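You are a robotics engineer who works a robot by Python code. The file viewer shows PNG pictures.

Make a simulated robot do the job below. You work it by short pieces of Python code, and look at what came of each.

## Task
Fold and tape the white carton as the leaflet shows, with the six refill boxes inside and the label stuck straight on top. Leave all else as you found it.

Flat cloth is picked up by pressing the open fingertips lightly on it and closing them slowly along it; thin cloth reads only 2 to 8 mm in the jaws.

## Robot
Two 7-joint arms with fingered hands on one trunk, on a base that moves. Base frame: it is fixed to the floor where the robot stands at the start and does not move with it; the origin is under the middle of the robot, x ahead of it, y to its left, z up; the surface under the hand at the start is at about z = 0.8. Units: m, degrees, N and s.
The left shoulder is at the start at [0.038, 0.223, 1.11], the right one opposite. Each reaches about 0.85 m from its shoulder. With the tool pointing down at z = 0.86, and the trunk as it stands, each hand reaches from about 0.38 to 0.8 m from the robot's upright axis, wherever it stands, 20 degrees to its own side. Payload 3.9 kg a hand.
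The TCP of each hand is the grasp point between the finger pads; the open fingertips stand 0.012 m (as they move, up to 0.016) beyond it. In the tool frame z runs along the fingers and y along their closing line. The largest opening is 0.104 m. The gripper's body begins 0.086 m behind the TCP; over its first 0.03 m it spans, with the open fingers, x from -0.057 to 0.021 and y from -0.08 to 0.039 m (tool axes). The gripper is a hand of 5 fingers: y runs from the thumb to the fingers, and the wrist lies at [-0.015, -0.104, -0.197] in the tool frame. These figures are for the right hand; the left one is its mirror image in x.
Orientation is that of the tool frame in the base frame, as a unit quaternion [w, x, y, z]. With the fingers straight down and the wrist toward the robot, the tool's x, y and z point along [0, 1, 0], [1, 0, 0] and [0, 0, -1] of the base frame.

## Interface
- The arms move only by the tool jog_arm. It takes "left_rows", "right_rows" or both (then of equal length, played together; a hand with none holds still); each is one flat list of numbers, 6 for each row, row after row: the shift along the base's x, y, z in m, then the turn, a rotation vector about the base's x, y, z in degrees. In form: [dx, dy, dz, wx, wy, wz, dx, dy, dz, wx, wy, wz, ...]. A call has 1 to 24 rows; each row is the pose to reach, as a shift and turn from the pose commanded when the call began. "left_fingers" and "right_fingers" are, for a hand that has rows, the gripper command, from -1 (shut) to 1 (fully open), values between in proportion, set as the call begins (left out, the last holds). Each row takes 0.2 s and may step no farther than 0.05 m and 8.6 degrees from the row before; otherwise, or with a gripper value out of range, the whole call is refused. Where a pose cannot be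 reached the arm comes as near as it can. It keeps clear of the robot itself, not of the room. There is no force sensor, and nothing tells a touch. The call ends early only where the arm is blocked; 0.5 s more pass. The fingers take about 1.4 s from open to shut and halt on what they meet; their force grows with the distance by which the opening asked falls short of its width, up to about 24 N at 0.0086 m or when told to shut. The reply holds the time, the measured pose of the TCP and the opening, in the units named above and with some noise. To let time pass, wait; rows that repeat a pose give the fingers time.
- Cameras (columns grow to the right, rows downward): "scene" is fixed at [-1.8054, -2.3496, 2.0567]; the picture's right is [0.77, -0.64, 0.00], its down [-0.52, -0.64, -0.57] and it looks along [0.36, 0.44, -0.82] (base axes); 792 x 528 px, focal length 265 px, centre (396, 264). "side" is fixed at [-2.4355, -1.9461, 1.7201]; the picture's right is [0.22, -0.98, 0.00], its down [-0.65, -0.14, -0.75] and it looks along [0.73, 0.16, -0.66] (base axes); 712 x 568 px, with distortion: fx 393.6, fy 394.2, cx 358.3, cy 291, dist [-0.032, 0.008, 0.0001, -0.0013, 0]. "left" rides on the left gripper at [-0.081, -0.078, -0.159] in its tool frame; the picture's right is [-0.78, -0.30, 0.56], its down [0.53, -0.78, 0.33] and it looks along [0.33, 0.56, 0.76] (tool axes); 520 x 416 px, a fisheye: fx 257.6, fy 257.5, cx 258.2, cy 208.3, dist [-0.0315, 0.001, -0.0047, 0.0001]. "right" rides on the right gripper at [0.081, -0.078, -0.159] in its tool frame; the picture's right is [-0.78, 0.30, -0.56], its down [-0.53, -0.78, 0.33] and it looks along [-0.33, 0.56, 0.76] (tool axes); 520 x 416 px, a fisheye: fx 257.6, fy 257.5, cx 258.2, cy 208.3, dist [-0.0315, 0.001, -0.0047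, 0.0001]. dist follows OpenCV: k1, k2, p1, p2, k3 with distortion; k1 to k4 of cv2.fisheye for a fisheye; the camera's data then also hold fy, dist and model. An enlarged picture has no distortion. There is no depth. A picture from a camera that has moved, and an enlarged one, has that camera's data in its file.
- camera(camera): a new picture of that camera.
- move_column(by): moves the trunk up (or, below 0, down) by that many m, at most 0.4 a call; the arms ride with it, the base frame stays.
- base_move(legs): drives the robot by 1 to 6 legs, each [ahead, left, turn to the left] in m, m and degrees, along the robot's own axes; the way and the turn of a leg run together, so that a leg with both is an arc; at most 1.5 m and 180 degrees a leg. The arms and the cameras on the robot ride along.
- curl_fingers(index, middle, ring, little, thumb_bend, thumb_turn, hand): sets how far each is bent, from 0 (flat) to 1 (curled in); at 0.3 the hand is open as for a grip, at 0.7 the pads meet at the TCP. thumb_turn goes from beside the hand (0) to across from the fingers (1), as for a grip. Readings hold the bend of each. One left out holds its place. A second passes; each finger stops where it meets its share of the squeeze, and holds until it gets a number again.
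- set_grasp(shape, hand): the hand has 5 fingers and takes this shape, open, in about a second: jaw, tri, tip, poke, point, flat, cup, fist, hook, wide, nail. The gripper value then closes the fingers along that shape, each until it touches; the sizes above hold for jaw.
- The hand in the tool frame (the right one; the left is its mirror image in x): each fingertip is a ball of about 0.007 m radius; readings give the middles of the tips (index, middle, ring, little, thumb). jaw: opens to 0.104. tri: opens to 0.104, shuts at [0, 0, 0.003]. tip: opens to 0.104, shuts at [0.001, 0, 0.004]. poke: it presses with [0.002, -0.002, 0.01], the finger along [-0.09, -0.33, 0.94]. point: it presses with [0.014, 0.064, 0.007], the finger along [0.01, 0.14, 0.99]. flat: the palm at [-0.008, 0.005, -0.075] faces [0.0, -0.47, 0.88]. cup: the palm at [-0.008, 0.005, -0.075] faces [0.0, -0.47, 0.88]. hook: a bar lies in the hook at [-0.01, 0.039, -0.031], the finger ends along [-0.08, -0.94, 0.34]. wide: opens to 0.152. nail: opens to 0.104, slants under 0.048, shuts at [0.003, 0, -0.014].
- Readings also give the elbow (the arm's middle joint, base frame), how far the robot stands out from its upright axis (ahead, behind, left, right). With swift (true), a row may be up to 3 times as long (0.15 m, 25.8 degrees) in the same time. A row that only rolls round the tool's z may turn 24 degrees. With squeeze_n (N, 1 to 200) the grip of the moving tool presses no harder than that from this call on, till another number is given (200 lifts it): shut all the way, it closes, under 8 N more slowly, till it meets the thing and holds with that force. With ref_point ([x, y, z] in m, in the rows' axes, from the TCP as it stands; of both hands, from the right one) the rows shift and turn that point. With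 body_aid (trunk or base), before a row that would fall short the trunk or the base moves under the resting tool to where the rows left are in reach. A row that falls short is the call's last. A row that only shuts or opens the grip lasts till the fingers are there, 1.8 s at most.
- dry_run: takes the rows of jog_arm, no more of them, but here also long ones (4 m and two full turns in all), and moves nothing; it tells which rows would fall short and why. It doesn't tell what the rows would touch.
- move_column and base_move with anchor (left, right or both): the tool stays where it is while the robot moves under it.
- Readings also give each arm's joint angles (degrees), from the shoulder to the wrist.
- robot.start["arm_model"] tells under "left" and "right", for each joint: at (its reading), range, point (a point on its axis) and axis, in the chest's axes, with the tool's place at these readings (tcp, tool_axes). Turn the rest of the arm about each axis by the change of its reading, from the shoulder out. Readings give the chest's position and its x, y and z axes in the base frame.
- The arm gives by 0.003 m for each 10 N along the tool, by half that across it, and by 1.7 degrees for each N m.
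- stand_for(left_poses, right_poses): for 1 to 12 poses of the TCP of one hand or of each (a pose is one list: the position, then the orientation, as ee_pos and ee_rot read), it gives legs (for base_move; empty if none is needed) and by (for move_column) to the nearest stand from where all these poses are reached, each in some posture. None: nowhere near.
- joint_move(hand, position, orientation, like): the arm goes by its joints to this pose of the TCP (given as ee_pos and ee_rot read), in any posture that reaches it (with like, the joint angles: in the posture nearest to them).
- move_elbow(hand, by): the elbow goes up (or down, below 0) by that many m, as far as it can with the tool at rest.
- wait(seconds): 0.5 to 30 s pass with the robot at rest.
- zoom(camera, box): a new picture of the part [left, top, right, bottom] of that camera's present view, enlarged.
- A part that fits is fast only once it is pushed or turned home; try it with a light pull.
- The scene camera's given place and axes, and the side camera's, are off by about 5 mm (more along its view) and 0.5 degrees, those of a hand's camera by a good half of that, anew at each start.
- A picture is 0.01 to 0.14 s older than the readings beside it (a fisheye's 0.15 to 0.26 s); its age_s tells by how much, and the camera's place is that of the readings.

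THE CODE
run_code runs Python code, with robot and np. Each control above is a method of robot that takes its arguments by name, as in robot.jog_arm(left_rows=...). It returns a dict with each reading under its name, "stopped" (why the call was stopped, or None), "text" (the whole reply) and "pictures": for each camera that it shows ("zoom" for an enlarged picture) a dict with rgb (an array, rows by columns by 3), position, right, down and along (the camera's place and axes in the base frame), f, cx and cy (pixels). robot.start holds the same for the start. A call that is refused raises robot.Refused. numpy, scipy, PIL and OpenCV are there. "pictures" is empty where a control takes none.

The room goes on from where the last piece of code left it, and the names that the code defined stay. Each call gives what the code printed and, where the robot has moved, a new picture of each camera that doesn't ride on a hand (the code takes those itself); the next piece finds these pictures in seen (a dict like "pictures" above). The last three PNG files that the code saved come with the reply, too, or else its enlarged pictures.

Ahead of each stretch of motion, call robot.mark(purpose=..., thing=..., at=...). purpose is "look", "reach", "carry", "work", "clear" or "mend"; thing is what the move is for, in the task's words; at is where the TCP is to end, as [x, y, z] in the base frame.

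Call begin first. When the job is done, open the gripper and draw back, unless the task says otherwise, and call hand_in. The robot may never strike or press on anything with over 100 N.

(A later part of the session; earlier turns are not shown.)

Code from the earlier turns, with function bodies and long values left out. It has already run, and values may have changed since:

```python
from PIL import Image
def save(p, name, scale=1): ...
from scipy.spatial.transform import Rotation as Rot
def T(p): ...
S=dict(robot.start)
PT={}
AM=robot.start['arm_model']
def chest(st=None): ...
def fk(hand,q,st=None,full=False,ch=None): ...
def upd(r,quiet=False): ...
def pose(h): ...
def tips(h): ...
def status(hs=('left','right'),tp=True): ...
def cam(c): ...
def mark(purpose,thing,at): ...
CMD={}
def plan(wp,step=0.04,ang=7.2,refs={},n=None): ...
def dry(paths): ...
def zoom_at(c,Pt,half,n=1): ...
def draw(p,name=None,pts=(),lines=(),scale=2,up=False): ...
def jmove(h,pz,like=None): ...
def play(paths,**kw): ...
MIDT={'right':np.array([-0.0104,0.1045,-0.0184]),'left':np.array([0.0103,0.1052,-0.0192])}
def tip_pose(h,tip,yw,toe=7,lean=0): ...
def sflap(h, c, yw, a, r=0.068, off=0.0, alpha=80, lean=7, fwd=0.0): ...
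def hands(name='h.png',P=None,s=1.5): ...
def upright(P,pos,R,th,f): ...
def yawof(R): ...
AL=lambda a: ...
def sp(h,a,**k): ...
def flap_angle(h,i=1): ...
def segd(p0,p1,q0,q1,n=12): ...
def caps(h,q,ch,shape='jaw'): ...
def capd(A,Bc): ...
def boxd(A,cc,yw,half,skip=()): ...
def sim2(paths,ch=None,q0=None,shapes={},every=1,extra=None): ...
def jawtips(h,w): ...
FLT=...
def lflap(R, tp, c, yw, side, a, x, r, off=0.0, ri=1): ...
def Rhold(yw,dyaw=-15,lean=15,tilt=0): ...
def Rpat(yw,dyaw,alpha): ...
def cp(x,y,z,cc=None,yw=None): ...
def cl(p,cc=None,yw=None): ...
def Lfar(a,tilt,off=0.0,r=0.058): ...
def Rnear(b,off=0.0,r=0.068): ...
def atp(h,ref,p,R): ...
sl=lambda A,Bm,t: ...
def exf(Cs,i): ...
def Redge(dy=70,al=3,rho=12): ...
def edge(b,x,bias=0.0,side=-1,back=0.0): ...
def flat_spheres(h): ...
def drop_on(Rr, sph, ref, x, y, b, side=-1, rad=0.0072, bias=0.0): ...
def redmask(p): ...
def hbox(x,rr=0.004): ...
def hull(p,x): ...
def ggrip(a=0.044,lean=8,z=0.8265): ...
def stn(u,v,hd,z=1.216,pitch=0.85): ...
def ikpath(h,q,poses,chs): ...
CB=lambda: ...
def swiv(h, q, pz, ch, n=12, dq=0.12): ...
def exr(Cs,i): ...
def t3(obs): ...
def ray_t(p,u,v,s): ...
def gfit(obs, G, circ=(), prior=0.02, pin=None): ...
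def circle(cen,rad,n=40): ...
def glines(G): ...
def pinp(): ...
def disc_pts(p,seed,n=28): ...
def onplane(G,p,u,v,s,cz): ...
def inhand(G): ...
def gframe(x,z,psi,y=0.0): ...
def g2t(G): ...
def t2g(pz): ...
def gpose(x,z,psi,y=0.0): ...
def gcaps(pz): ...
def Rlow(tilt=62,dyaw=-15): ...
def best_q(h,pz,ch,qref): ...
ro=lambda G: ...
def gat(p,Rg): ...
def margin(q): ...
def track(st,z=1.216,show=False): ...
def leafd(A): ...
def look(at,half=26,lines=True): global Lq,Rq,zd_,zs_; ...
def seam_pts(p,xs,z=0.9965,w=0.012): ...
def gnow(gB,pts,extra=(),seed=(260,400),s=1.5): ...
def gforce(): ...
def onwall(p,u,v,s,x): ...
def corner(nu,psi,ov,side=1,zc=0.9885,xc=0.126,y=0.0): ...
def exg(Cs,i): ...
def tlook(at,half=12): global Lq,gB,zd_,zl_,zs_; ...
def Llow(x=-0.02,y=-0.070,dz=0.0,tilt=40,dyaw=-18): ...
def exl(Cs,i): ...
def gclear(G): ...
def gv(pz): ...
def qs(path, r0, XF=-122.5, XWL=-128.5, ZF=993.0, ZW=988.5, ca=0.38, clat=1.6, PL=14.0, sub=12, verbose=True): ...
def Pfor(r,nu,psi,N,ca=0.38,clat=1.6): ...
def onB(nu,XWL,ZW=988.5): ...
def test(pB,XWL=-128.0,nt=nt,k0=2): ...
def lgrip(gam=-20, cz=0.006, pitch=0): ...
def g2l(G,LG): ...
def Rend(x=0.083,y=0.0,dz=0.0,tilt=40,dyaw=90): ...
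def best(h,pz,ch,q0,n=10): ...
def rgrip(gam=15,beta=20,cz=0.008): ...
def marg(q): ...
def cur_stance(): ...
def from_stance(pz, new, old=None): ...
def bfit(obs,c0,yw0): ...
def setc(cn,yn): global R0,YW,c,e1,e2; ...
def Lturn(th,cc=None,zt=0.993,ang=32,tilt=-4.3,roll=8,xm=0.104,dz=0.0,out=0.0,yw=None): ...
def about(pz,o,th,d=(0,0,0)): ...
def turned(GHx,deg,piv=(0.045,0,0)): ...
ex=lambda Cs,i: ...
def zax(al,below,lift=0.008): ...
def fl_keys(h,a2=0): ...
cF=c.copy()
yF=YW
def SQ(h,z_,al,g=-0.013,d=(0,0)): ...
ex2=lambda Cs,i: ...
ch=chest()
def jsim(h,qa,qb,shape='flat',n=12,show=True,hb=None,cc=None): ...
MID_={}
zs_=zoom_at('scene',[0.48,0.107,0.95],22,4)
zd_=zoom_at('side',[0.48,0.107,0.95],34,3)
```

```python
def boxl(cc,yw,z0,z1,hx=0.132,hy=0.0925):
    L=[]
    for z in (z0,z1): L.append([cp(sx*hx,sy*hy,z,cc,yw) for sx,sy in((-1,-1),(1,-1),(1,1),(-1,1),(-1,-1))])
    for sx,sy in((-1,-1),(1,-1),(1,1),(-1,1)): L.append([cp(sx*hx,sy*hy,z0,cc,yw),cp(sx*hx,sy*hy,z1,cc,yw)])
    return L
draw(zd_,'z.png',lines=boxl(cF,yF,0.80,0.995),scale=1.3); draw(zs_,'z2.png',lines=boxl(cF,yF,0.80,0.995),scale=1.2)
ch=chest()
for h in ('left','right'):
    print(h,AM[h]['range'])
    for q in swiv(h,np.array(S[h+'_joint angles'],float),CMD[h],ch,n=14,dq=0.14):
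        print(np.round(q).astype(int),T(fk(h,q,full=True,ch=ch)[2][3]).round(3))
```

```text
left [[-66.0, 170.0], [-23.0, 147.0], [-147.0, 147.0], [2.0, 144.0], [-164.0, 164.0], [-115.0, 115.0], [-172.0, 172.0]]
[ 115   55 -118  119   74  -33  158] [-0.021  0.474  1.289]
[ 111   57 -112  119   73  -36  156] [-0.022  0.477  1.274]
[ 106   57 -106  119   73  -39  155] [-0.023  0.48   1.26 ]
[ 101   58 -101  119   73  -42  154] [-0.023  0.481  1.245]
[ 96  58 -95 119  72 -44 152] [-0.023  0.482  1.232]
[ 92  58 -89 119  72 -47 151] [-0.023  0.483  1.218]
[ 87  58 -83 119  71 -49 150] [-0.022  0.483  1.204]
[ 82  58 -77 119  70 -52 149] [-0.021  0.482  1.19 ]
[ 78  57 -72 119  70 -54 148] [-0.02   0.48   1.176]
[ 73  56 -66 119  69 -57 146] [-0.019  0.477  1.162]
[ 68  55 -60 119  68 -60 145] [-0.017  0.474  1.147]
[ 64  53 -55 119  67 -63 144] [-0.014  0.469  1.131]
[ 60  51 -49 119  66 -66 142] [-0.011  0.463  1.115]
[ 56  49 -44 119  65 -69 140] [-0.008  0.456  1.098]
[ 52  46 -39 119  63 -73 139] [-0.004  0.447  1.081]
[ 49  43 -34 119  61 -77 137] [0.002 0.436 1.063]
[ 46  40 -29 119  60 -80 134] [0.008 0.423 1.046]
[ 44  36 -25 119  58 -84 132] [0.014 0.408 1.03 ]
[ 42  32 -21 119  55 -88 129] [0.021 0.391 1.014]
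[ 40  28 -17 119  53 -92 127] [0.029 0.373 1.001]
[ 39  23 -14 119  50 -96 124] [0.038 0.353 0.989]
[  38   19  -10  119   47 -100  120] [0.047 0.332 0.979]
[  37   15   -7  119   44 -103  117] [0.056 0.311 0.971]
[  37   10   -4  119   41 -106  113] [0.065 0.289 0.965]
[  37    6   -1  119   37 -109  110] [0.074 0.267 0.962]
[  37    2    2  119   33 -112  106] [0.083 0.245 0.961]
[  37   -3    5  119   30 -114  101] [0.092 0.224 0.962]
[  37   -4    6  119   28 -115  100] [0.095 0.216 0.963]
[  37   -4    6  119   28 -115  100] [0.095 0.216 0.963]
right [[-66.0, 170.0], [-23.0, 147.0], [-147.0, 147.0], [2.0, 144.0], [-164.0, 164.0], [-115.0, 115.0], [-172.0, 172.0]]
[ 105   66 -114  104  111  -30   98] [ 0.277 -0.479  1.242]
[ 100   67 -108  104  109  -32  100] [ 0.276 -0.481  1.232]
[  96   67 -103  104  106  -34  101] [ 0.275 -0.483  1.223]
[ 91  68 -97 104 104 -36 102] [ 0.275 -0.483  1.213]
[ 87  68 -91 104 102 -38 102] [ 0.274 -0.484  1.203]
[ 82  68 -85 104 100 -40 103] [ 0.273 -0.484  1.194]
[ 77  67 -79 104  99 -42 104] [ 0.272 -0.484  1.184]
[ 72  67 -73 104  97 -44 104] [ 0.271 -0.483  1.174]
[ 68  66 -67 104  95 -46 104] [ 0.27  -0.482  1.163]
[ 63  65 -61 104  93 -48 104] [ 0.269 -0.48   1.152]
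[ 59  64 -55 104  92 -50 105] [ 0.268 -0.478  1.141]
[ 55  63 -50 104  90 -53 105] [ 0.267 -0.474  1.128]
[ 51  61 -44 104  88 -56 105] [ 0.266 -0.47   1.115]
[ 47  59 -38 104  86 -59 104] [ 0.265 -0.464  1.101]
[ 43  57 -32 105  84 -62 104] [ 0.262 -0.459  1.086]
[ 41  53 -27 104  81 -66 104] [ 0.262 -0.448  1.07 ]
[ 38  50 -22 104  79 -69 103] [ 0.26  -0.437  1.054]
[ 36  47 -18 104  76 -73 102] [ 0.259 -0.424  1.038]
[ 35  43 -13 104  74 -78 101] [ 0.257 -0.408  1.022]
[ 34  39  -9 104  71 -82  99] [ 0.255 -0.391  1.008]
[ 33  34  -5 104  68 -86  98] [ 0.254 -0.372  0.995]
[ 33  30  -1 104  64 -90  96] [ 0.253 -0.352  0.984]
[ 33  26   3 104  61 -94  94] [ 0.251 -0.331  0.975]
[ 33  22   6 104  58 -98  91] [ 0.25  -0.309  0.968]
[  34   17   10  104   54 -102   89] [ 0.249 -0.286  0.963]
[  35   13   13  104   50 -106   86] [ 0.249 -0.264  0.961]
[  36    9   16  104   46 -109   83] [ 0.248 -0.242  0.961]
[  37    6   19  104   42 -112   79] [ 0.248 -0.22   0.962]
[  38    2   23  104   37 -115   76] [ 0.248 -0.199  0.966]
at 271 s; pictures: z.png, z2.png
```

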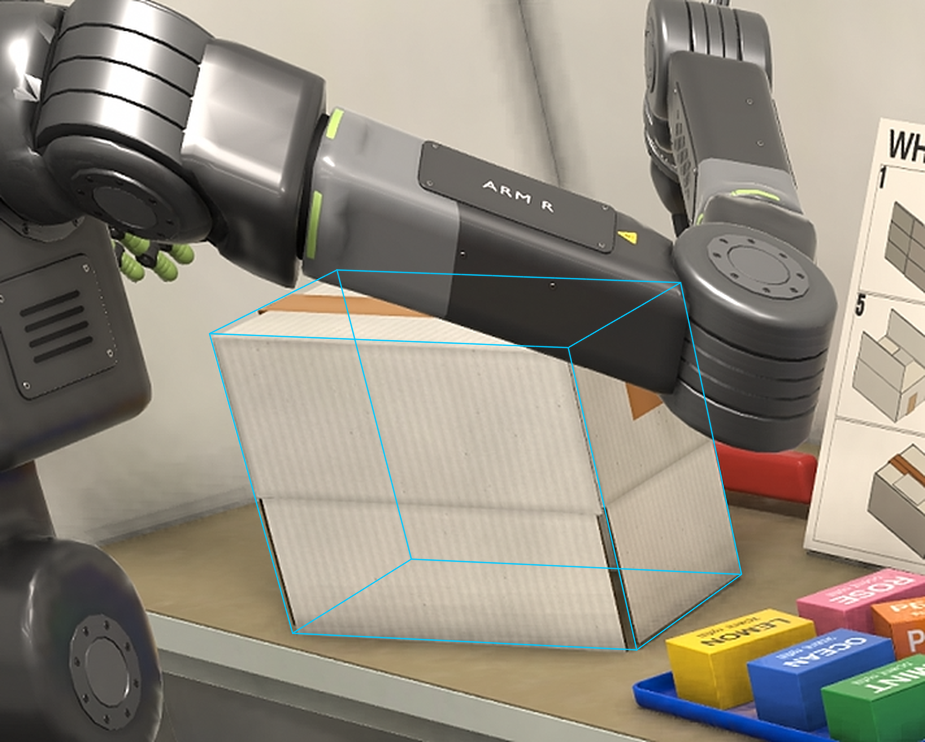

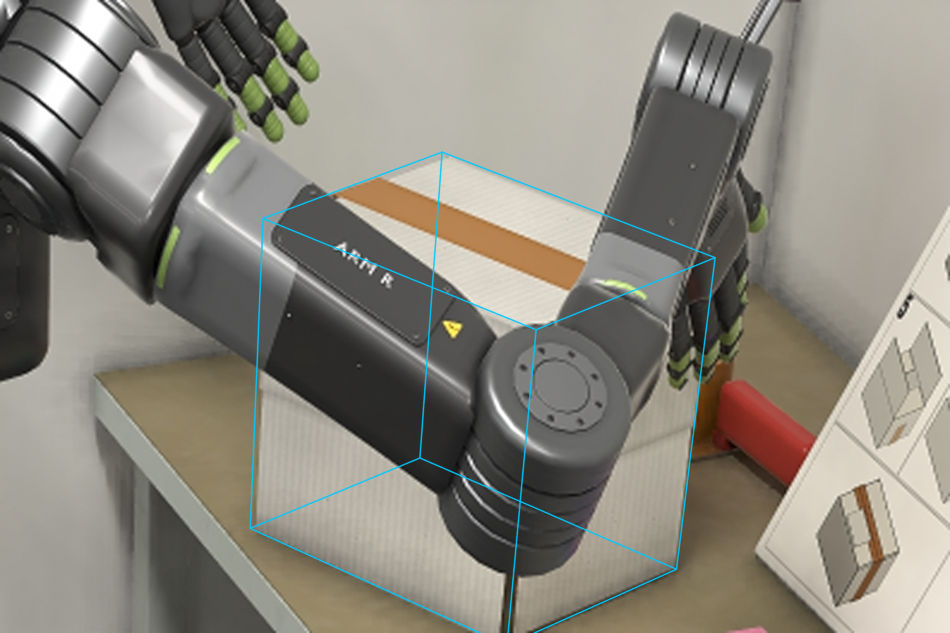

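```python
q0={'left':[38,17,-8,119,45,-102,118],'right':[34,17,10,104,54,-102,89]}
H2=('left','right')
wpA={h:[SQ(h,0.97,20,0.045 if h=='left' else 0.05),SQ(h,0.9405,-8,0.025)] for h in H2}
pA=plan(wpA); print(len(pA['left']))
def ex(Cs,i):
    return 'minz L %.3f R %.3f'%tuple(min(min(a[2],b[2])-r for a,b,r in Cs[h].values()) for h in H2)+' maxv %.3f'%max(max(a[1],b[1])+r for a,b,r in Cs['left'].values())
qa=sim2(pA,q0=q0,shapes={'left':'flat','right':'flat'},every=2,extra=ex)
p1={h:[SQ(h,zax(a,0.1405),a-8) for a in np.arange(0,91,7.5)] for h in H2}
qb=sim2(p1,q0=qa,shapes={'left':'flat','right':'flat'},every=2,extra=ex)
p2={h:[SQ(h,0.8935,a,0.015) for a in np.linspace(82,0,12)] for h in H2}
qc=sim2(p2,q0=qb,shapes={'left':'flat','right':'flat'},every=3,extra=ex)
p3={h:[SQ(h,0.80+0.093*np.cos(np.radians(a))+0.053*np.sin(np.radians(a))+0.008,a) for a in np.arange(0,91,7.5)] for h in H2}
qd=sim2(p3,q0=qc,shapes={'left':'flat','right':'flat'},every=2,extra=ex)
print(MIDT, FLT if np.size(FLT)<100 else '')
```

```text
10
0 l [ 34  17  -8 121  44 -98 116] e0.000 el[0.04 0.32 0.96] r [  31   17   10  106   54 -100   87] e0.000 el[ 0.24 -0.29  0.95]  | 0.326 upper-upper minz L 0.892 R 0.885 maxv 0.386
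2 l [ 19  17  -8 127  36 -79 107] e0.000 el[-0.03  0.29  0.92] r [ 20  13  13 113  53 -87  76] e0.000 el[ 0.18 -0.28  0.92]  | 0.326 upper-upper minz L 0.852 R 0.851 maxv 0.365
4 l [  4  17 -10 127  30 -54  95] e0.000 el[-0.1   0.27  0.9 ] r [ 10   7  15 114  57 -72  59] e0.000 el[ 0.12 -0.27  0.9 ]  | 0.325 fing-fing minz L 0.832 R 0.827 maxv 0.336
6 l [ -3  18 -14 119  29 -27  83] e0.000 el[-0.14  0.26  0.9 ] r [  3   3  16 110  69 -59  35] e0.000 el[ 0.08 -0.26  0.89]  | 0.303 fing-fing minz L 0.830 R 0.818 maxv 0.325
8 l [ -3  22 -23 108  30  -1  75] e0.000 el[-0.15  0.27  0.91] r [  1  -2  17 100  87 -54   5] e0.000 el[ 0.06 -0.24  0.89]  | 0.282 fing-fing minz L 0.837 R 0.817 maxv 0.344
9 l [ -3  23 -25 106  30   5  75] e0.000 el[-0.15  0.28  0.91] r [  1  -3  18  97  91 -55  -1] e0.000 el[ 0.06 -0.24  0.89]  | 0.278 fing-fing minz L 0.839 R 0.817 maxv 0.348
0 l [ -2  15 -25 106  27   1  71] e0.000 el[-0.13  0.24  0.9 ] r [  0  -6  14 100  86 -52   0] e0.000 el[ 0.04 -0.22  0.89]  | 0.202 fing-fing minz L 0.826 R 0.818 maxv 0.312
2 l [ -3   5 -15 119  24 -32  75] e0.000 el[-0.12  0.19  0.89] r [  2  -3  11 114  61 -56  38] e0.000 el[ 0.06 -0.23  0.89]  | 0.202 fing-fing minz L 0.817 R 0.817 maxv 0.258
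4 l [  5  -1 -11 125  20 -61  85] e0.000 el[-0.07  0.17  0.89] r [ 10  -1   9 119  46 -73  64] e0.000 el[ 0.11 -0.23  0.89]  | 0.202 fing-fing minz L 0.819 R 0.824 maxv 0.253
6 l [ 16  -4  -8 123  20 -83  95] e0.000 el[-0.    0.18  0.9 ] r [ 21   1   7 117  40 -90  80] e0.000 el[ 0.17 -0.22  0.91]  | 0.202 fing-fing minz L 0.835 R 0.844 maxv 0.266
8 l [ 26  -6  -5 116  22 -99 102] e0.000 el[0.05 0.18 0.93] r [  31    2    5  108   39 -103   90] e0.000 el[ 0.22 -0.21  0.94]  | 0.202 fing-fing minz L 0.860 R 0.871 maxv 0.285
10 l [  35   -7   -2  103   24 -109  106] e0.000 el[0.09 0.19 0.96] r [  39    3    3   95   38 -111   96] e0.000 el[ 0.25 -0.2   0.97]  | 0.202 fing-fing minz L 0.886 R 0.900 maxv 0.307
12 l [  42   -8    1   87   26 -113  109] e0.000 el[0.12 0.2  0.98] r [  47    3    2   77   37 -115   98] e0.000 el[ 0.28 -0.18  1.  ]  | 0.202 fing-fing minz L 0.887 R 0.887 maxv 0.333
0 l [  41   -5    3   87   28 -114  107] e0.000 el[0.11 0.22 0.98] r [  47    5    3   75   38 -114   95] e0.000 el[ 0.28 -0.2   1.  ]  | 0.258 fing-fing minz L 0.880 R 0.880 maxv 0.359
3 l [ 24  -5   0 108  25 -98  98] e0.000 el[0.04 0.19 0.92] r [  30    5    7   98   40 -102   86] e0.000 el[ 0.22 -0.22  0.94]  | 0.258 fing-fing minz L 0.852 R 0.869 maxv 0.321
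6 l [  6  -4  -3 118  25 -72  84] e0.000 el[-0.05  0.16  0.89] r [ 14   3  11 109  45 -81  68] e0.000 el[ 0.13 -0.24  0.9 ]  | 0.258 fing-fing minz L 0.821 R 0.829 maxv 0.292
9 l [ -6   2  -7 114  38 -36  62] e0.000 el[-0.13  0.17  0.89] r [  2   0  14 106  63 -58  37] e0.000 el[ 0.06 -0.25  0.89]  | 0.258 fing-fing minz L 0.817 R 0.817 maxv 0.275
11 l [ -4  19 -24 103  58  -2  48] e0.000 el[-0.15  0.26  0.9 ] r [  0  -3  16  96  84 -53   5] e0.000 el[ 0.05 -0.24  0.89]  | 0.258 fing-fing minz L 0.832 R 0.817 maxv 0.327
0 l [ -5  11 -21 104  54  -7  45] e0.000 el[-0.14  0.21  0.89] r [ -1  -5  13  99  81 -51   7] e0.000 el[ 0.04 -0.23  0.89]  | 0.202 fing-fing minz L 0.821 R 0.817 maxv 0.285
2 l [ -6  -9  -5 115  33 -42  56] e0.000 el[-0.11  0.11  0.89] r [  2  -2  10 110  57 -58  42] e0.000 el[ 0.06 -0.24  0.89]  | 0.202 fing-fing minz L 0.821 R 0.817 maxv 0.250
4 l [  3 -16  -1 119  20 -67  71] e0.000 el[-0.05  0.09  0.9 ] r [ 10  -1   9 113  44 -74  65] e0.000 el[ 0.11 -0.23  0.89]  | 0.202 fing-fing minz L 0.830 R 0.824 maxv 0.259
6 l [ 14 -17   2 116  15 -87  81] e0.000 el[0.01 0.11 0.92] r [ 20   1   7 110  38 -90  79] e0.000 el[ 0.16 -0.22  0.91]  | 0.202 fing-fing minz L 0.845 R 0.842 maxv 0.275
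8 l [  26  -18    5  107   13 -102   89] e0.000 el[0.06 0.12 0.94] r [  30    2    5  100   37 -102   89] e0.000 el[ 0.21 -0.21  0.94]  | 0.202 fing-fing minz L 0.869 R 0.869 maxv 0.296
10 l [  36  -17    9   94   13 -110   95] e0.000 el[0.11 0.15 0.97] r [  40    2    3   85   36 -110   94] e0.000 el[ 0.25 -0.19  0.97]  | 0.202 fing-fing minz L 0.869 R 0.869 maxv 0.321
12 l [  45  -15   14   74   13 -114  100] e0.000 el[0.14 0.17 1.  ] r [  50    2    2   63   35 -112   96] e0.000 el[ 0.29 -0.18  1.02]  | 0.202 fing-fing minz L 0.848 R 0.847 maxv 0.347
{'right': array([-0.0104,  0.1045, -0.0184]), 'left': array([ 0.0103,  0.1052, -0.0192])} {'right': array([[ 0.0112,  0.0945, -0.0205],
       [-0.0104,  0.1045, -0.0184],
       [-0.033 ,  0.096 , -0.021 ],
       [-0.0548,  0.0745, -0.035 ]]), 'left': array([[-0.0112,  0.0945, -0.0205],
       [ 0.0103,  0.1052, -0.0192],
       [ 0.033 ,  0.096 , -0.021 ],
       [ 0.0548,  0.0745, -0.035 ]])}
at 271 s; pictures: none, as the robot has not moved
```

```python
mark('reach','white carton',SQ('right',0.9405,-8,0.025)[0])
r=upd(robot.move_elbow(hand='left',by=-0.10)); print(r['text'][:300])
r=upd(robot.move_elbow(hand='right',by=-0.118)); print(r['text'][:300])
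status(tp=False)
for h in H2: print(h,(pose(h)[0]-CMD[h][0]).round(4))
pA=plan(wpA)
dry({h:pA[h]+p1[h] for h in H2})
```

```text
t: 272.4
left_ee_pos: [0.4355, 0.0641, 1.1018]
left_ee_rot: [0.283, 0.162, 0.786, -0.526]
left_grip_width: 0.0959
left_shape: flat
left_bend: [0.01, 0.0, 0.0, 0.0, 0.7, 0.0]
left_fingertips: [[-0.0106, 0.0951, -0.0238], [0.0102, 0.1062, -0.0195], [0.0327, 0.0979, -0.0232], [0.0556, 0.075, -0.0371], 
t: 274.0
left_ee_pos: [0.4356, 0.0643, 1.102]
left_ee_rot: [0.283, 0.162, 0.786, -0.526]
left_grip_width: 0.0959
left_shape: flat
left_bend: [0.01, 0.0, 0.0, 0.0, 0.7, 0.0]
left_fingertips: [[-0.0106, 0.0951, -0.0238], [0.0102, 0.1062, -0.0195], [0.0327, 0.0979, -0.0232], [0.0556, 0.075, -0.0371], [
left tcp [0.3851 0.2135 1.102 ] q [ 39  22 -13 119  49 -97 123] elbow [0.043 0.345 0.985] bend [0.01, 0.0, 0.0, 0.0, 0.7, 0.0] w 0.0959
right tcp [ 0.5072 -0.06    1.0602] q [ 32  24   4 105  60 -96  93] elbow [ 0.25  -0.323  0.973] bend [0.02, 0.0, 0.01, 0.0, 0.7, 0.0] w 0.0
t 274.0 robot [-0.047 -0.044] 19.5 chest [-0.07  -0.056  1.216] pitch 0.9 [-0.331, 0.061]
left [-0.0001 -0.0016  0.    ]
right [ 0.0004  0.0016 -0.    ]
dry: every row is in reach
at 274 s; pictures: scene, side
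```

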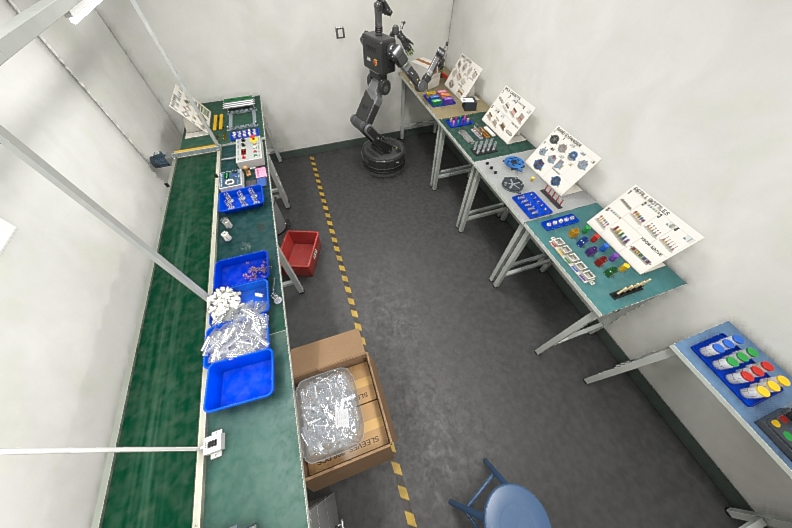

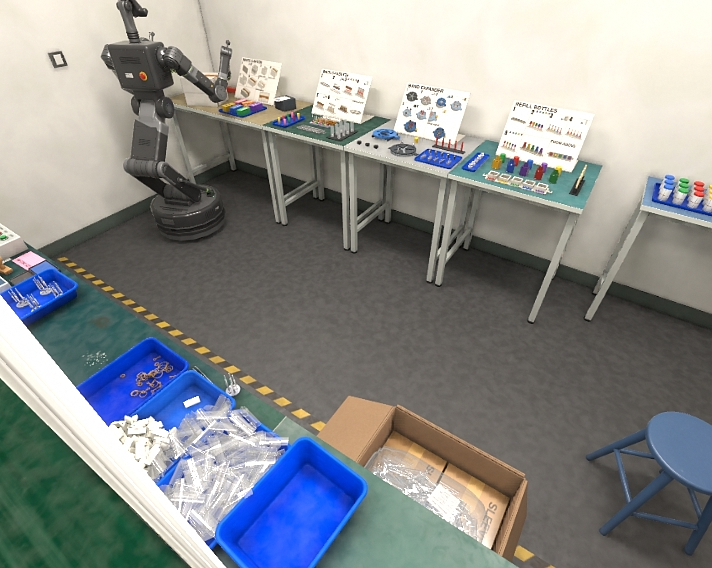

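```python
pA=plan(wpA)
def exb(Cs,i):
    d=min((boxd(Cs['right'],np.array([0.35,-0.42,0.8]),np.array([0.61,-0.16,0.842])) if False else 0),0)
    return ''
r=play(pA)
status()
for h in H2: print(h,(pose(h)[0]-CMD[h][0]).round(4), [np.round(cl(t,cF,yF),3).tolist() for t in tips(h)])
zs_=zoom_at('scene',[0.48,0.107,0.95],22,3); save(zs_,'z2.png',1.2); zd_=zoom_at('side',[0.48,0.107,0.95],40,2); save(zd_,'z.png',1.3)
Image.fromarray(np.hstack([draw(cam('left'),scale=1.4),draw(cam('right'),scale=1.4)])).save('h.png')
```

```text
left tcp [0.3611 0.1703 0.9388] q [ -3  22 -24 105  20   4  84] elbow [-0.149  0.275  0.91 ] bend [0.01, 0.0, 0.0, 0.0, 0.7, 0.0] w 0.0959
   tips [[0.4092, 0.2536, 0.9605], [0.4226, 0.2596, 0.9416], [0.4171, 0.2576, 0.918], [0.3942, 0.2526, 0.8917], [0.3626, 0.241, 0.9837]]
right tcp [ 0.4505 -0.0254  0.94  ] q [ -1  10   5  96 104 -40  -4] elbow [ 0.069 -0.305  0.893] bend [0.01, 0.0, 0.01, 0.0, 0.7, 0.0] w 0.0
   tips [[0.5429, -0.0427, 0.9627], [0.5584, -0.0394, 0.9418], [0.5518, -0.0429, 0.9189], [0.5352, -0.0554, 0.8943], [0.5027, -0.072, 0.9853]]
t 277.5 robot [-0.047 -0.044] 19.5 chest [-0.072 -0.057  1.216] pitch 0.8 [-0.331, 0.061]
left [ 0.0008 -0.0006 -0.0003] [[-0.163, -0.005, 0.961], [-0.163, 0.009, 0.942], [-0.164, 0.003, 0.918], [-0.169, -0.02, 0.892], [-0.171, -0.053, 0.984]]
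right [0.001  0.0016 0.0007] [[0.162, -0.005, 0.963], [0.165, 0.011, 0.942], [0.165, 0.003, 0.919], [0.17, -0.017, 0.894], [0.172, -0.053, 0.985]]
at 277 s; pictures: scene, side, z2.png, z.png, h.png
```

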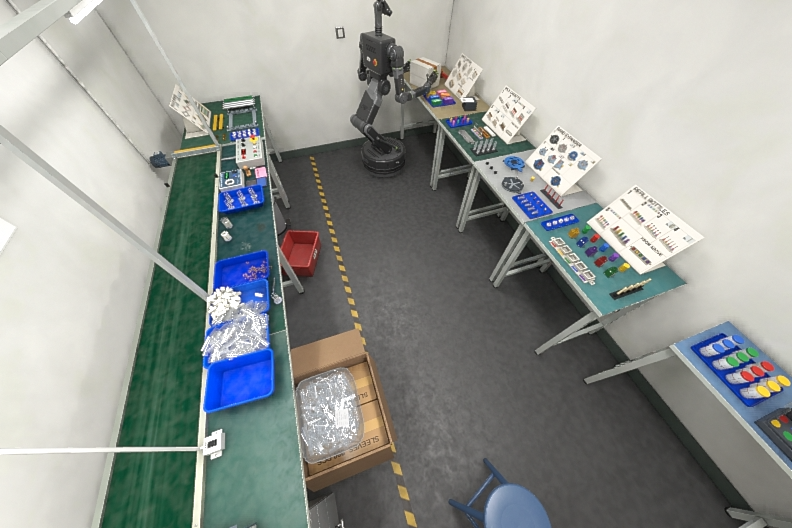

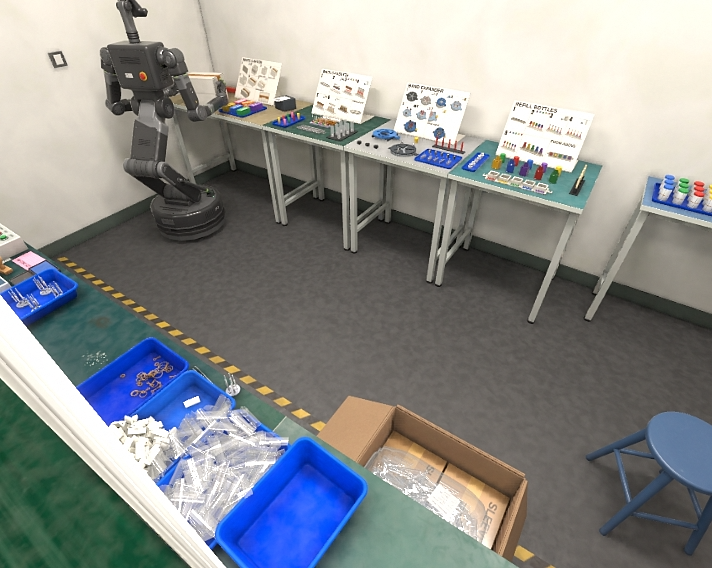

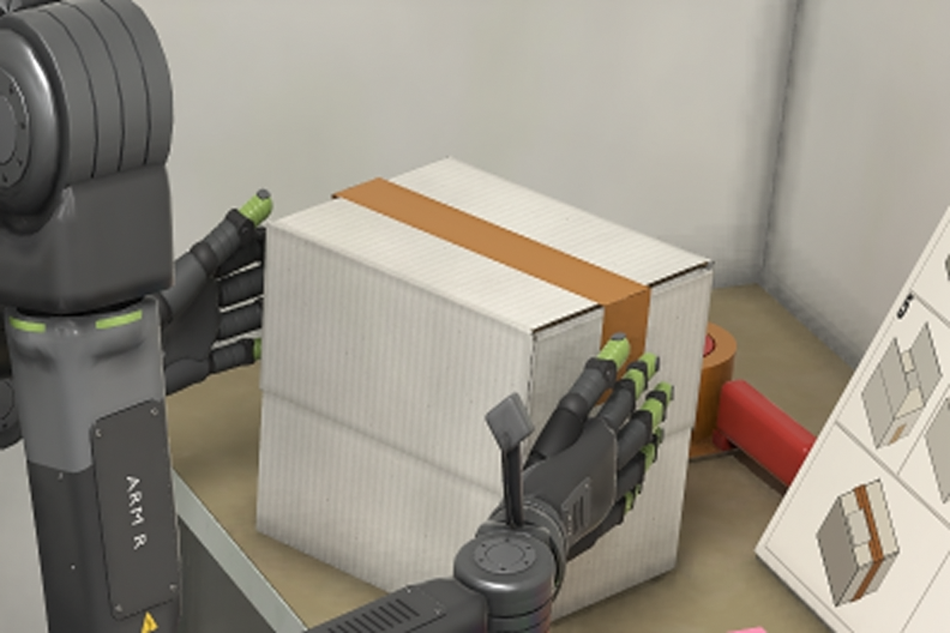

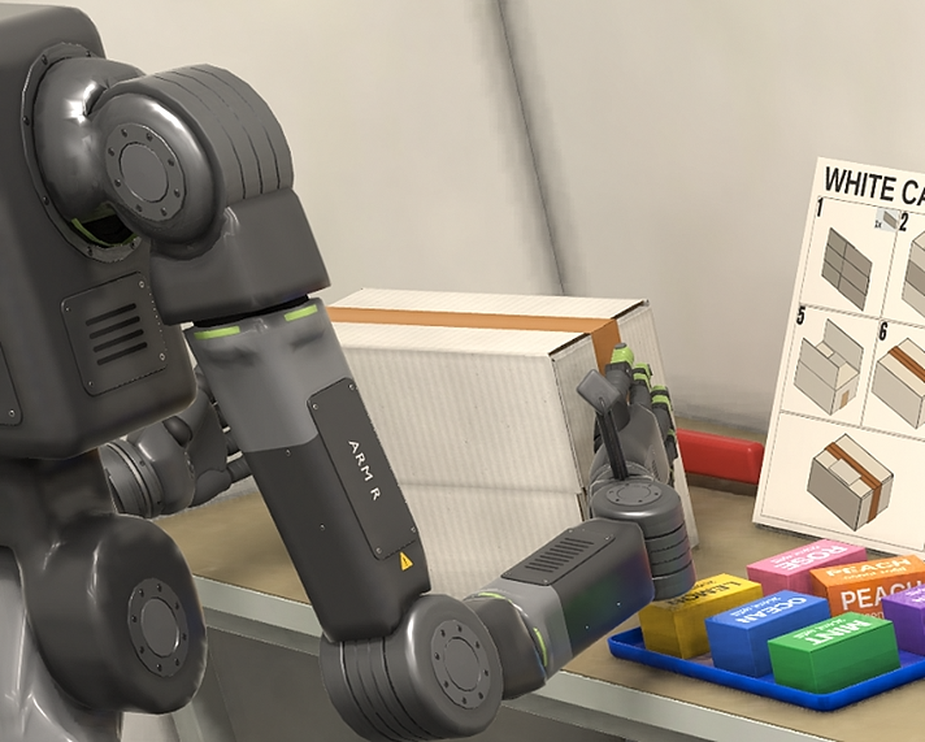

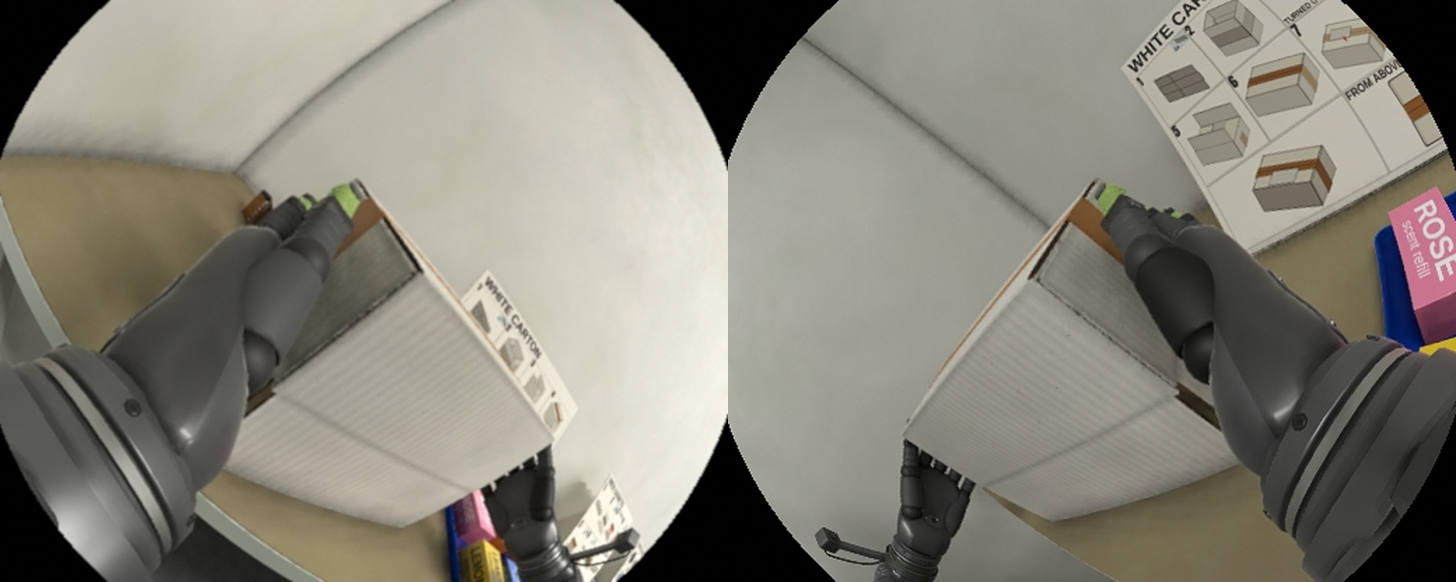

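```python
mark('reach','white carton',SQ('right',0.9405,-8)[0])
r=play({h:[SQ(h,0.9405,-8,g) for g in (0.012,0.002,-0.005,-0.010,-0.013)] for h in H2})
status(tp=False)
def dev(h):
    p,R=pose(h); return (p-CMD[h][0]).round(4), np.degrees(Rot.from_matrix(R@CMD[h][1].T).as_rotvec()).round(1)
for h in H2: print(h,dev(h), [np.round(cl(t,cF,yF),3).tolist() for t in tips(h)])
```

```text
left tcp [0.3757 0.1413 0.94  ] q [ -3  14 -24 104  17   2  80] elbow [-0.136  0.233  0.896] bend [0.0, 0.0, 0.0, 0.0, 0.7, 0.0] w 0.0004
right tcp [0.438  0.0021 0.9374] q [ -3  12  -3  99 107 -30  -7] elbow [ 0.064 -0.316  0.896] bend [0.0, 0.0, 0.0, 0.0, 0.7, 0.0] w 0.0
t 279.0 robot [-0.047 -0.044] 19.5 chest [-0.072 -0.056  1.216] pitch 0.8 [-0.331, 0.061]
left (array([-0.0001,  0.005 ,  0.0009]), array([ 0.2, -0.2,  1.2])) [[-0.138, -0.003, 0.964], [-0.138, 0.011, 0.943], [-0.137, 0.004, 0.92], [-0.138, -0.019, 0.894], [-0.139, -0.053, 0.985]]
right (array([ 0.004 , -0.0055, -0.0019]), array([ 0.1, -0.1, -1.7])) [[0.141, -0.004, 0.961], [0.142, 0.01, 0.94], [0.142, 0.004, 0.916], [0.142, -0.019, 0.892], [0.142, -0.055, 0.983]]
at 279 s; pictures: scene, side
```

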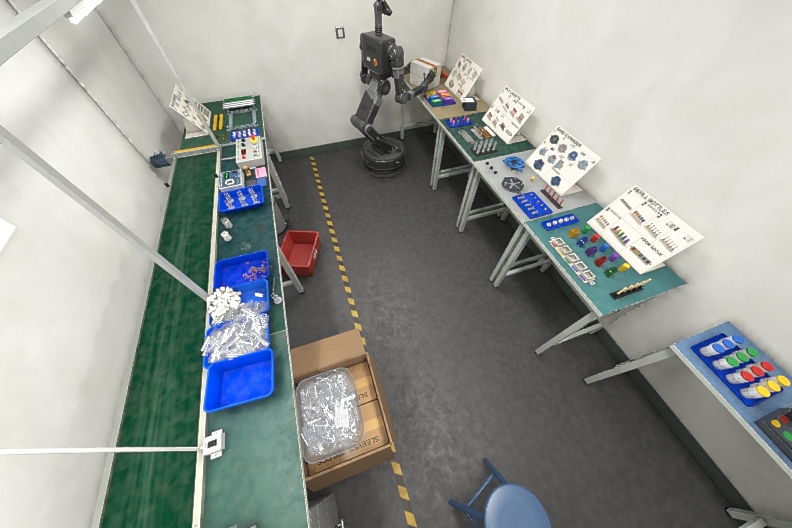

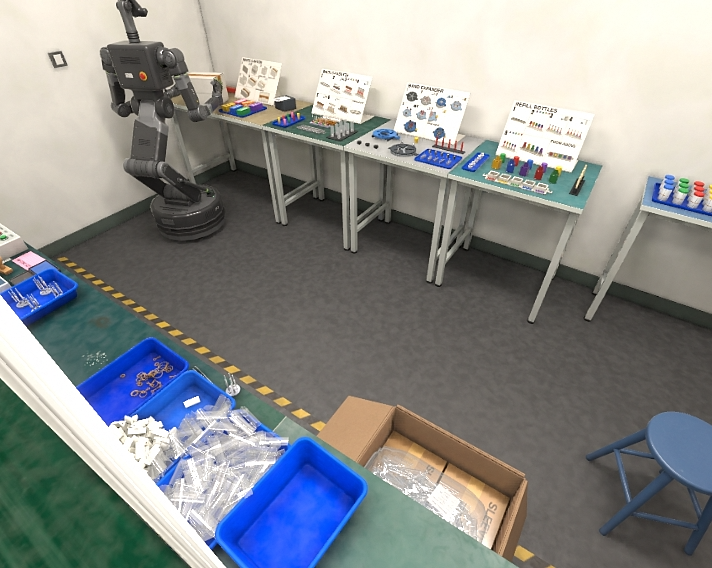

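```python
mark('work','white carton',SQ('right',0.8935,82)[0])
As=[0,2,6,12,19,26,33,40,47,54,61,68,75,81,86,89,90]
p1={h:[SQ(h,0.9405+0.005,-8)]+[SQ(h,zax(a,0.1405,0.012),a-8) for a in As] for h in H2}
r=play(p1)
status(tp=False)
for h in H2: print(h,dev(h), [np.round(cl(t,cF,yF),3).tolist() for t in tips(h)])
zs_=zoom_at('scene',[0.48,0.107,0.92],22,3); save(zs_,'z2.png',1.2); zd_=zoom_at('side',[0.48,0.107,0.92],40,2); save(zd_,'z.png',1.3)
Image.fromarray(np.hstack([draw(cam('left'),scale=1.4),draw(cam('right'),scale=1.4)])).save('h.png')
```

```text
left tcp [0.4512 0.1783 0.985 ] q [  46   13  -24   87   53 -100  128] elbow [0.096 0.314 1.005] bend [0.0, 0.0, 0.0, 0.0, 0.7, 0.0] w 0.0004
right tcp [0.5137 0.0347 0.9853] q [  50   19  -20   77   60 -103  110] elbow [ 0.309 -0.262  1.026] bend [0.0, 0.0, 0.01, 0.0, 0.7, 0.0] w 0.0
t 283.2 robot [-0.047 -0.044] 19.5 chest [-0.069 -0.056  1.217] pitch 1.0 [-0.331, 0.061]
left (array([ 0.0001,  0.0082, -0.0039]), array([2.1, 0.9, 0.4])) [[-0.139, 0.024, 0.909], [-0.138, 0.004, 0.894], [-0.138, -0.02, 0.901], [-0.14, -0.045, 0.923], [-0.143, 0.046, 0.957]]
right (array([ 0.0047, -0.0066, -0.0033]), array([-2.2, -0.9, -0.3])) [[0.141, 0.023, 0.909], [0.139, 0.003, 0.895], [0.139, -0.021, 0.902], [0.143, -0.046, 0.923], [0.145, 0.046, 0.958]]
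at 283 s; pictures: scene, side, z2.png, z.png, h.png
```

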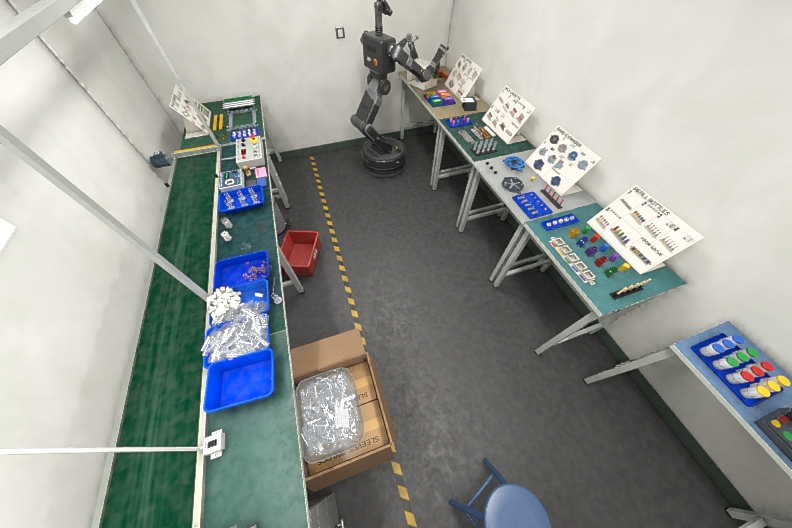

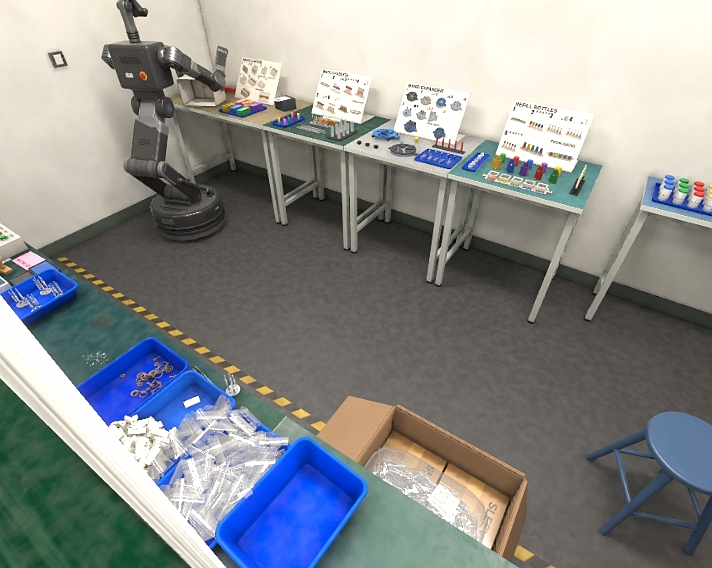

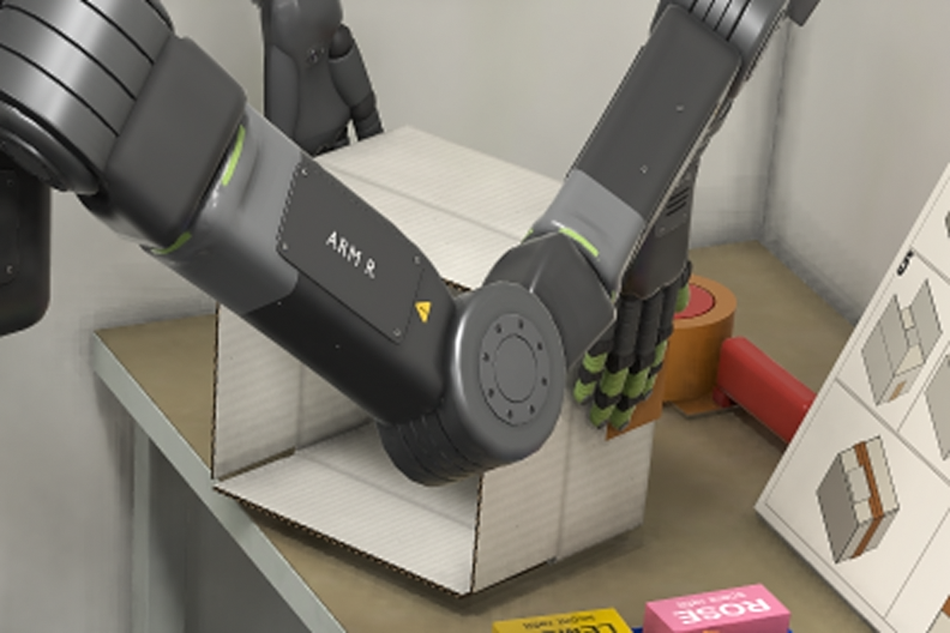

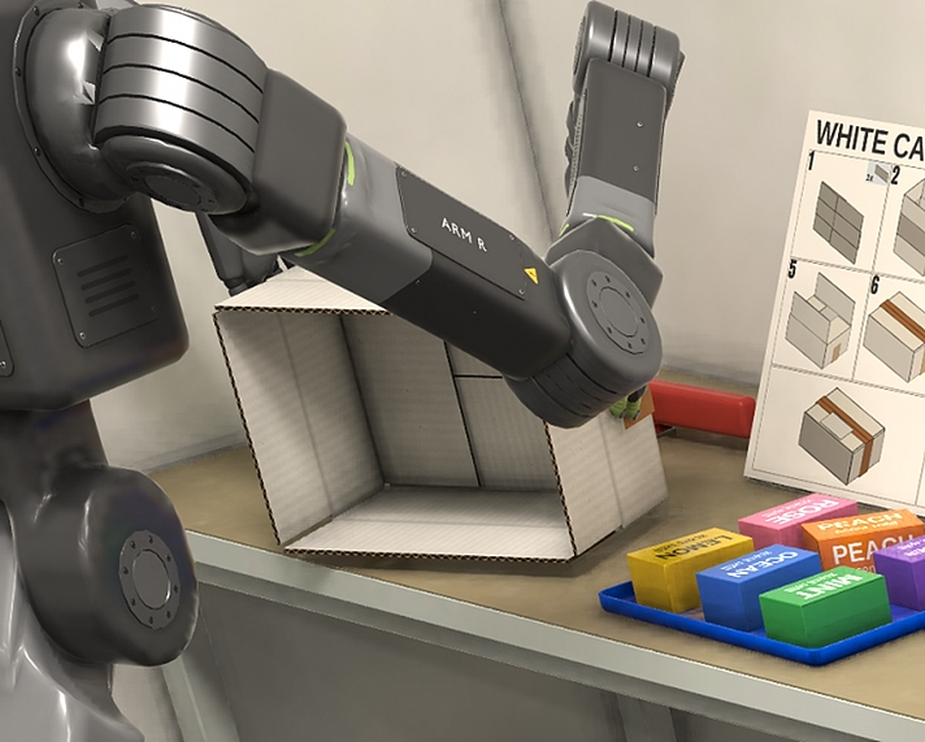

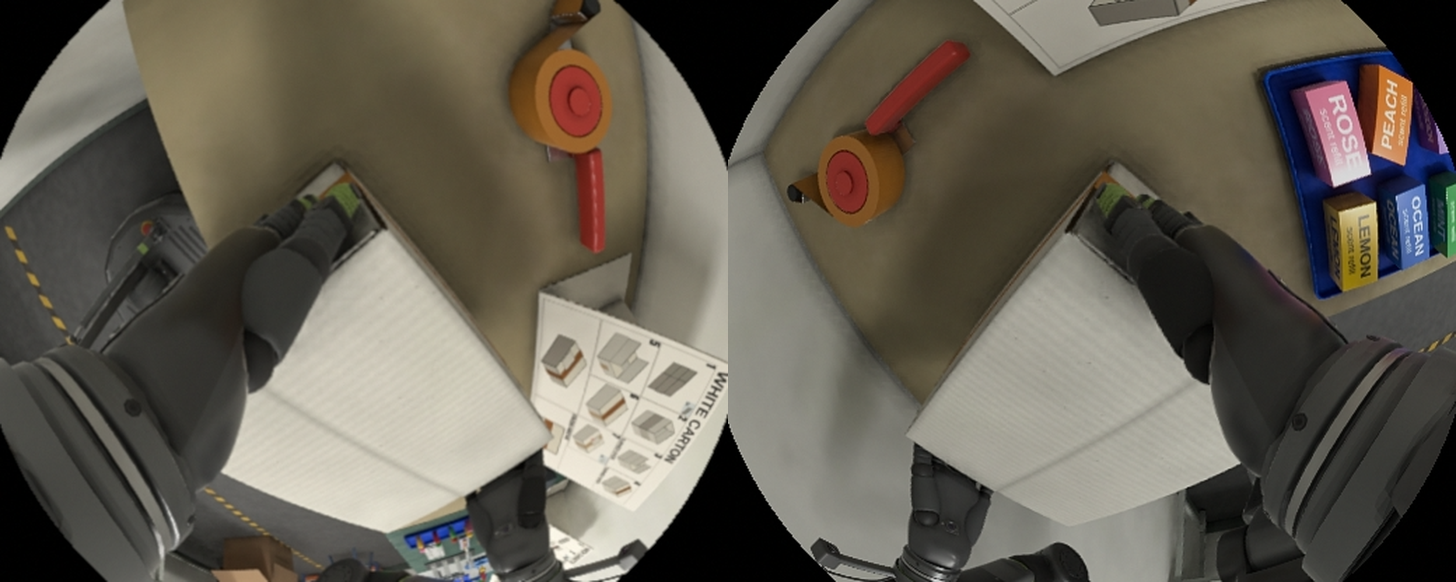

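```python
for al,z_,g in((-8,0.9405,0.025),(0,0.8935,0.015),(0,0.8935,-0.013),(10,0.8935,0.015)):
    p,R=SQ('right',z_,al,g); w=p+R@np.array([-0.015,-0.104,-0.197]); b=p+R@np.array([-0.058,0.03,-0.1])
    print(al,z_,g,'wrist',w.round(3),'palm edge',b.round(3),(p+R@np.array([-0.058,-0.05,-0.129])).round(3))
print({k:np.round(v,3).tolist() for k,v in PT.items()} if isinstance(PT,dict) else PT)
```

```text
-8 0.9405 0.025 wrist [ 0.36  -0.228  0.901] palm edge [ 0.492 -0.122  0.881] [ 0.415 -0.155  0.869]
0 0.8935 0.015 wrist [ 0.353 -0.22   0.889] palm edge [ 0.481 -0.116  0.846] [ 0.403 -0.149  0.846]
0 0.8935 -0.013 wrist [ 0.341 -0.195  0.889] palm edge [ 0.47  -0.09   0.846] [ 0.392 -0.124  0.846]
10 0.8935 0.015 wrist [ 0.356 -0.219  0.933] palm edge [ 0.475 -0.119  0.862] [ 0.398 -0.151  0.877]
{'farleft': [0.625, 0.33, 0.807], 'nearleft': [0.349, 0.332, 0.807], 'left_crease_far': [0.536, 0.335, 0.806], 'left_crease_near': [0.44, 0.335, 0.806], 'slot_far_end_L': [0.623, 0.158, 0.814], 'slot_far_end_R': [0.627, 0.152, 0.813], 'slot_near_endL': [0.349, 0.158, 0.812], 'nearright': [0.345, -0.101, 0.813], 'right_crease_far': [0.537, -0.105, 0.81], 'right_crease_near': [0.435, -0.106, 0.811], 'tablecorner': [0.919, 0.499, 0.793], 'leaflet_corner': [0.682, 0.022, 0.805], 'leaflet_corner_R': [0.681, -0.398, 0.805], 'hub': [0.741, 0.26, 0.857], 'roller': [0.78, 0.373, 0.855], 'platecorner': [0.741, 0.185, 0.803], 'bladetip_top': [0.758, 0.358, 0.854], 'bladebase_top': [0.768, 0.352, 0.854], 'bladetip_bot': [0.758, 0.358, 0.804], 'lemon_nl': [0.386, -0.169, 0.841], 'lemon_nr': [0.383, -0.215, 0.84], 'lemon_fr': [0.472, -0.222, 0.841], 'lemon_fl': [0.475, -0.175, 0.84], 'rose_nl': [0.499, -0.175, 0.842], 'rose_nr': [0.5, -0.222, 0.841], 'rose_fr': [0.59, -0.221, 0.841], 'lav_nl':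 [0.499, -0.331, 0.842], 'lav_nr': [0.496, -0.38, 0.841], 'lav_fr': [0.585, -0.384, 0.841], 'lav_fl': [0.587, -0.337, 0.84], 'peach_nl': [0.52, -0.228, 0.841], 'peach_nr': [0.498, -0.269, 0.842], 'peach_fr': [0.577, -0.312, 0.841], 'peach_fl': [0.599, -0.27, 0.841], 'ocean_fr': [0.472, -0.298, 0.84], 'ocean_fl': [0.472, -0.252, 0.841], 'mint_fr': [0.459, -0.384, 0.841], 'mint_fl': [0.459, -0.34, 0.842], 'label_nl': [0.609, -0.463, 0.874], 'label_nr': [0.592, -0.537, 0.874], 'label_fr': [0.702, -0.564, 0.875], 'label_fl': [0.721, -0.489, 0.875], 'rose_fl': [0.588, -0.174, 0.841], 'farright': [0.628, -0.102, 0.812], 'mint_nr': [0.37, -0.383, 0.841], 'mint_nl': [0.37, -0.335, 0.84], 'ocean_nr': [0.384, -0.298, 0.84], 'ocean_nl': [0.381, -0.255, 0.841]}
at 283 s; pictures: none, as the robot has not moved
```

```python
mark('work','white carton',SQ('right',0.9065,4,0.015)[0])
pS={h:[SQ(h,0.900,82),SQ(h,0.8965,82),SQ(h,0.8955,82,-0.006),SQ(h,0.895,82,0.004),SQ(h,0.896,81,0.014)] for h in H2}
Al=[77,70,62,54,46,38,30,22,15,9,5,4]
for h in H2: pS[h]+=[SQ(h,0.897+0.0095*(82-a)/78,a,0.018) for a in Al]
dry(pS)
r=play(pS)
status(tp=False)
for h in H2: print(h,dev(h), [np.round(cl(t,cF,yF),3).tolist() for t in tips(h)])
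zs_=zoom_at('scene',[0.48,0.107,0.90],22,3); save(zs_,'z2.png',1.2); zd_=zoom_at('side',[0.48,0.05,0.90],40,2); save(zd_,'z.png',1.3)
Image.fromarray(np.hstack([draw(cam('left'),scale=1.4),draw(cam('right'),scale=1.4)])).save('h.png')
```

```text
dry: every row is in reach
left tcp [0.3646 0.1658 0.9236] q [ -3  21 -24 109  12 -10  98] elbow [-0.149  0.271  0.908] bend [0.01, 0.01, 0.01, 0.0, 0.7, 0.0] w 0.0957
right tcp [ 0.4491 -0.02    0.9219] q [ -2  21  -5 101  93 -30  20] elbow [ 0.084 -0.359  0.91 ] bend [0.03, 0.0, 0.0, 0.0, 0.7, 0.0] w 0.0
t 287.3 robot [-0.047 -0.044] 19.5 chest [-0.072 -0.057  1.216] pitch 0.8 [-0.331, 0.061]
left (array([0.    , 0.0006, 0.001 ]), array([-0.1,  0. , -0.1])) [[-0.159, -0.0, 0.93], [-0.153, 0.007, 0.905], [-0.159, -0.003, 0.885], [-0.161, -0.029, 0.865], [-0.166, -0.043, 0.961]]
right (array([ 0.0011,  0.0001, -0.0008]), array([0.1, 0.1, 0.1])) [[0.153, -0.001, 0.927], [0.158, 0.01, 0.904], [0.16, -0.001, 0.883], [0.164, -0.027, 0.863], [0.167, -0.042, 0.96]]
at 287 s; pictures: scene, side, z2.png, z.png, h.png
```

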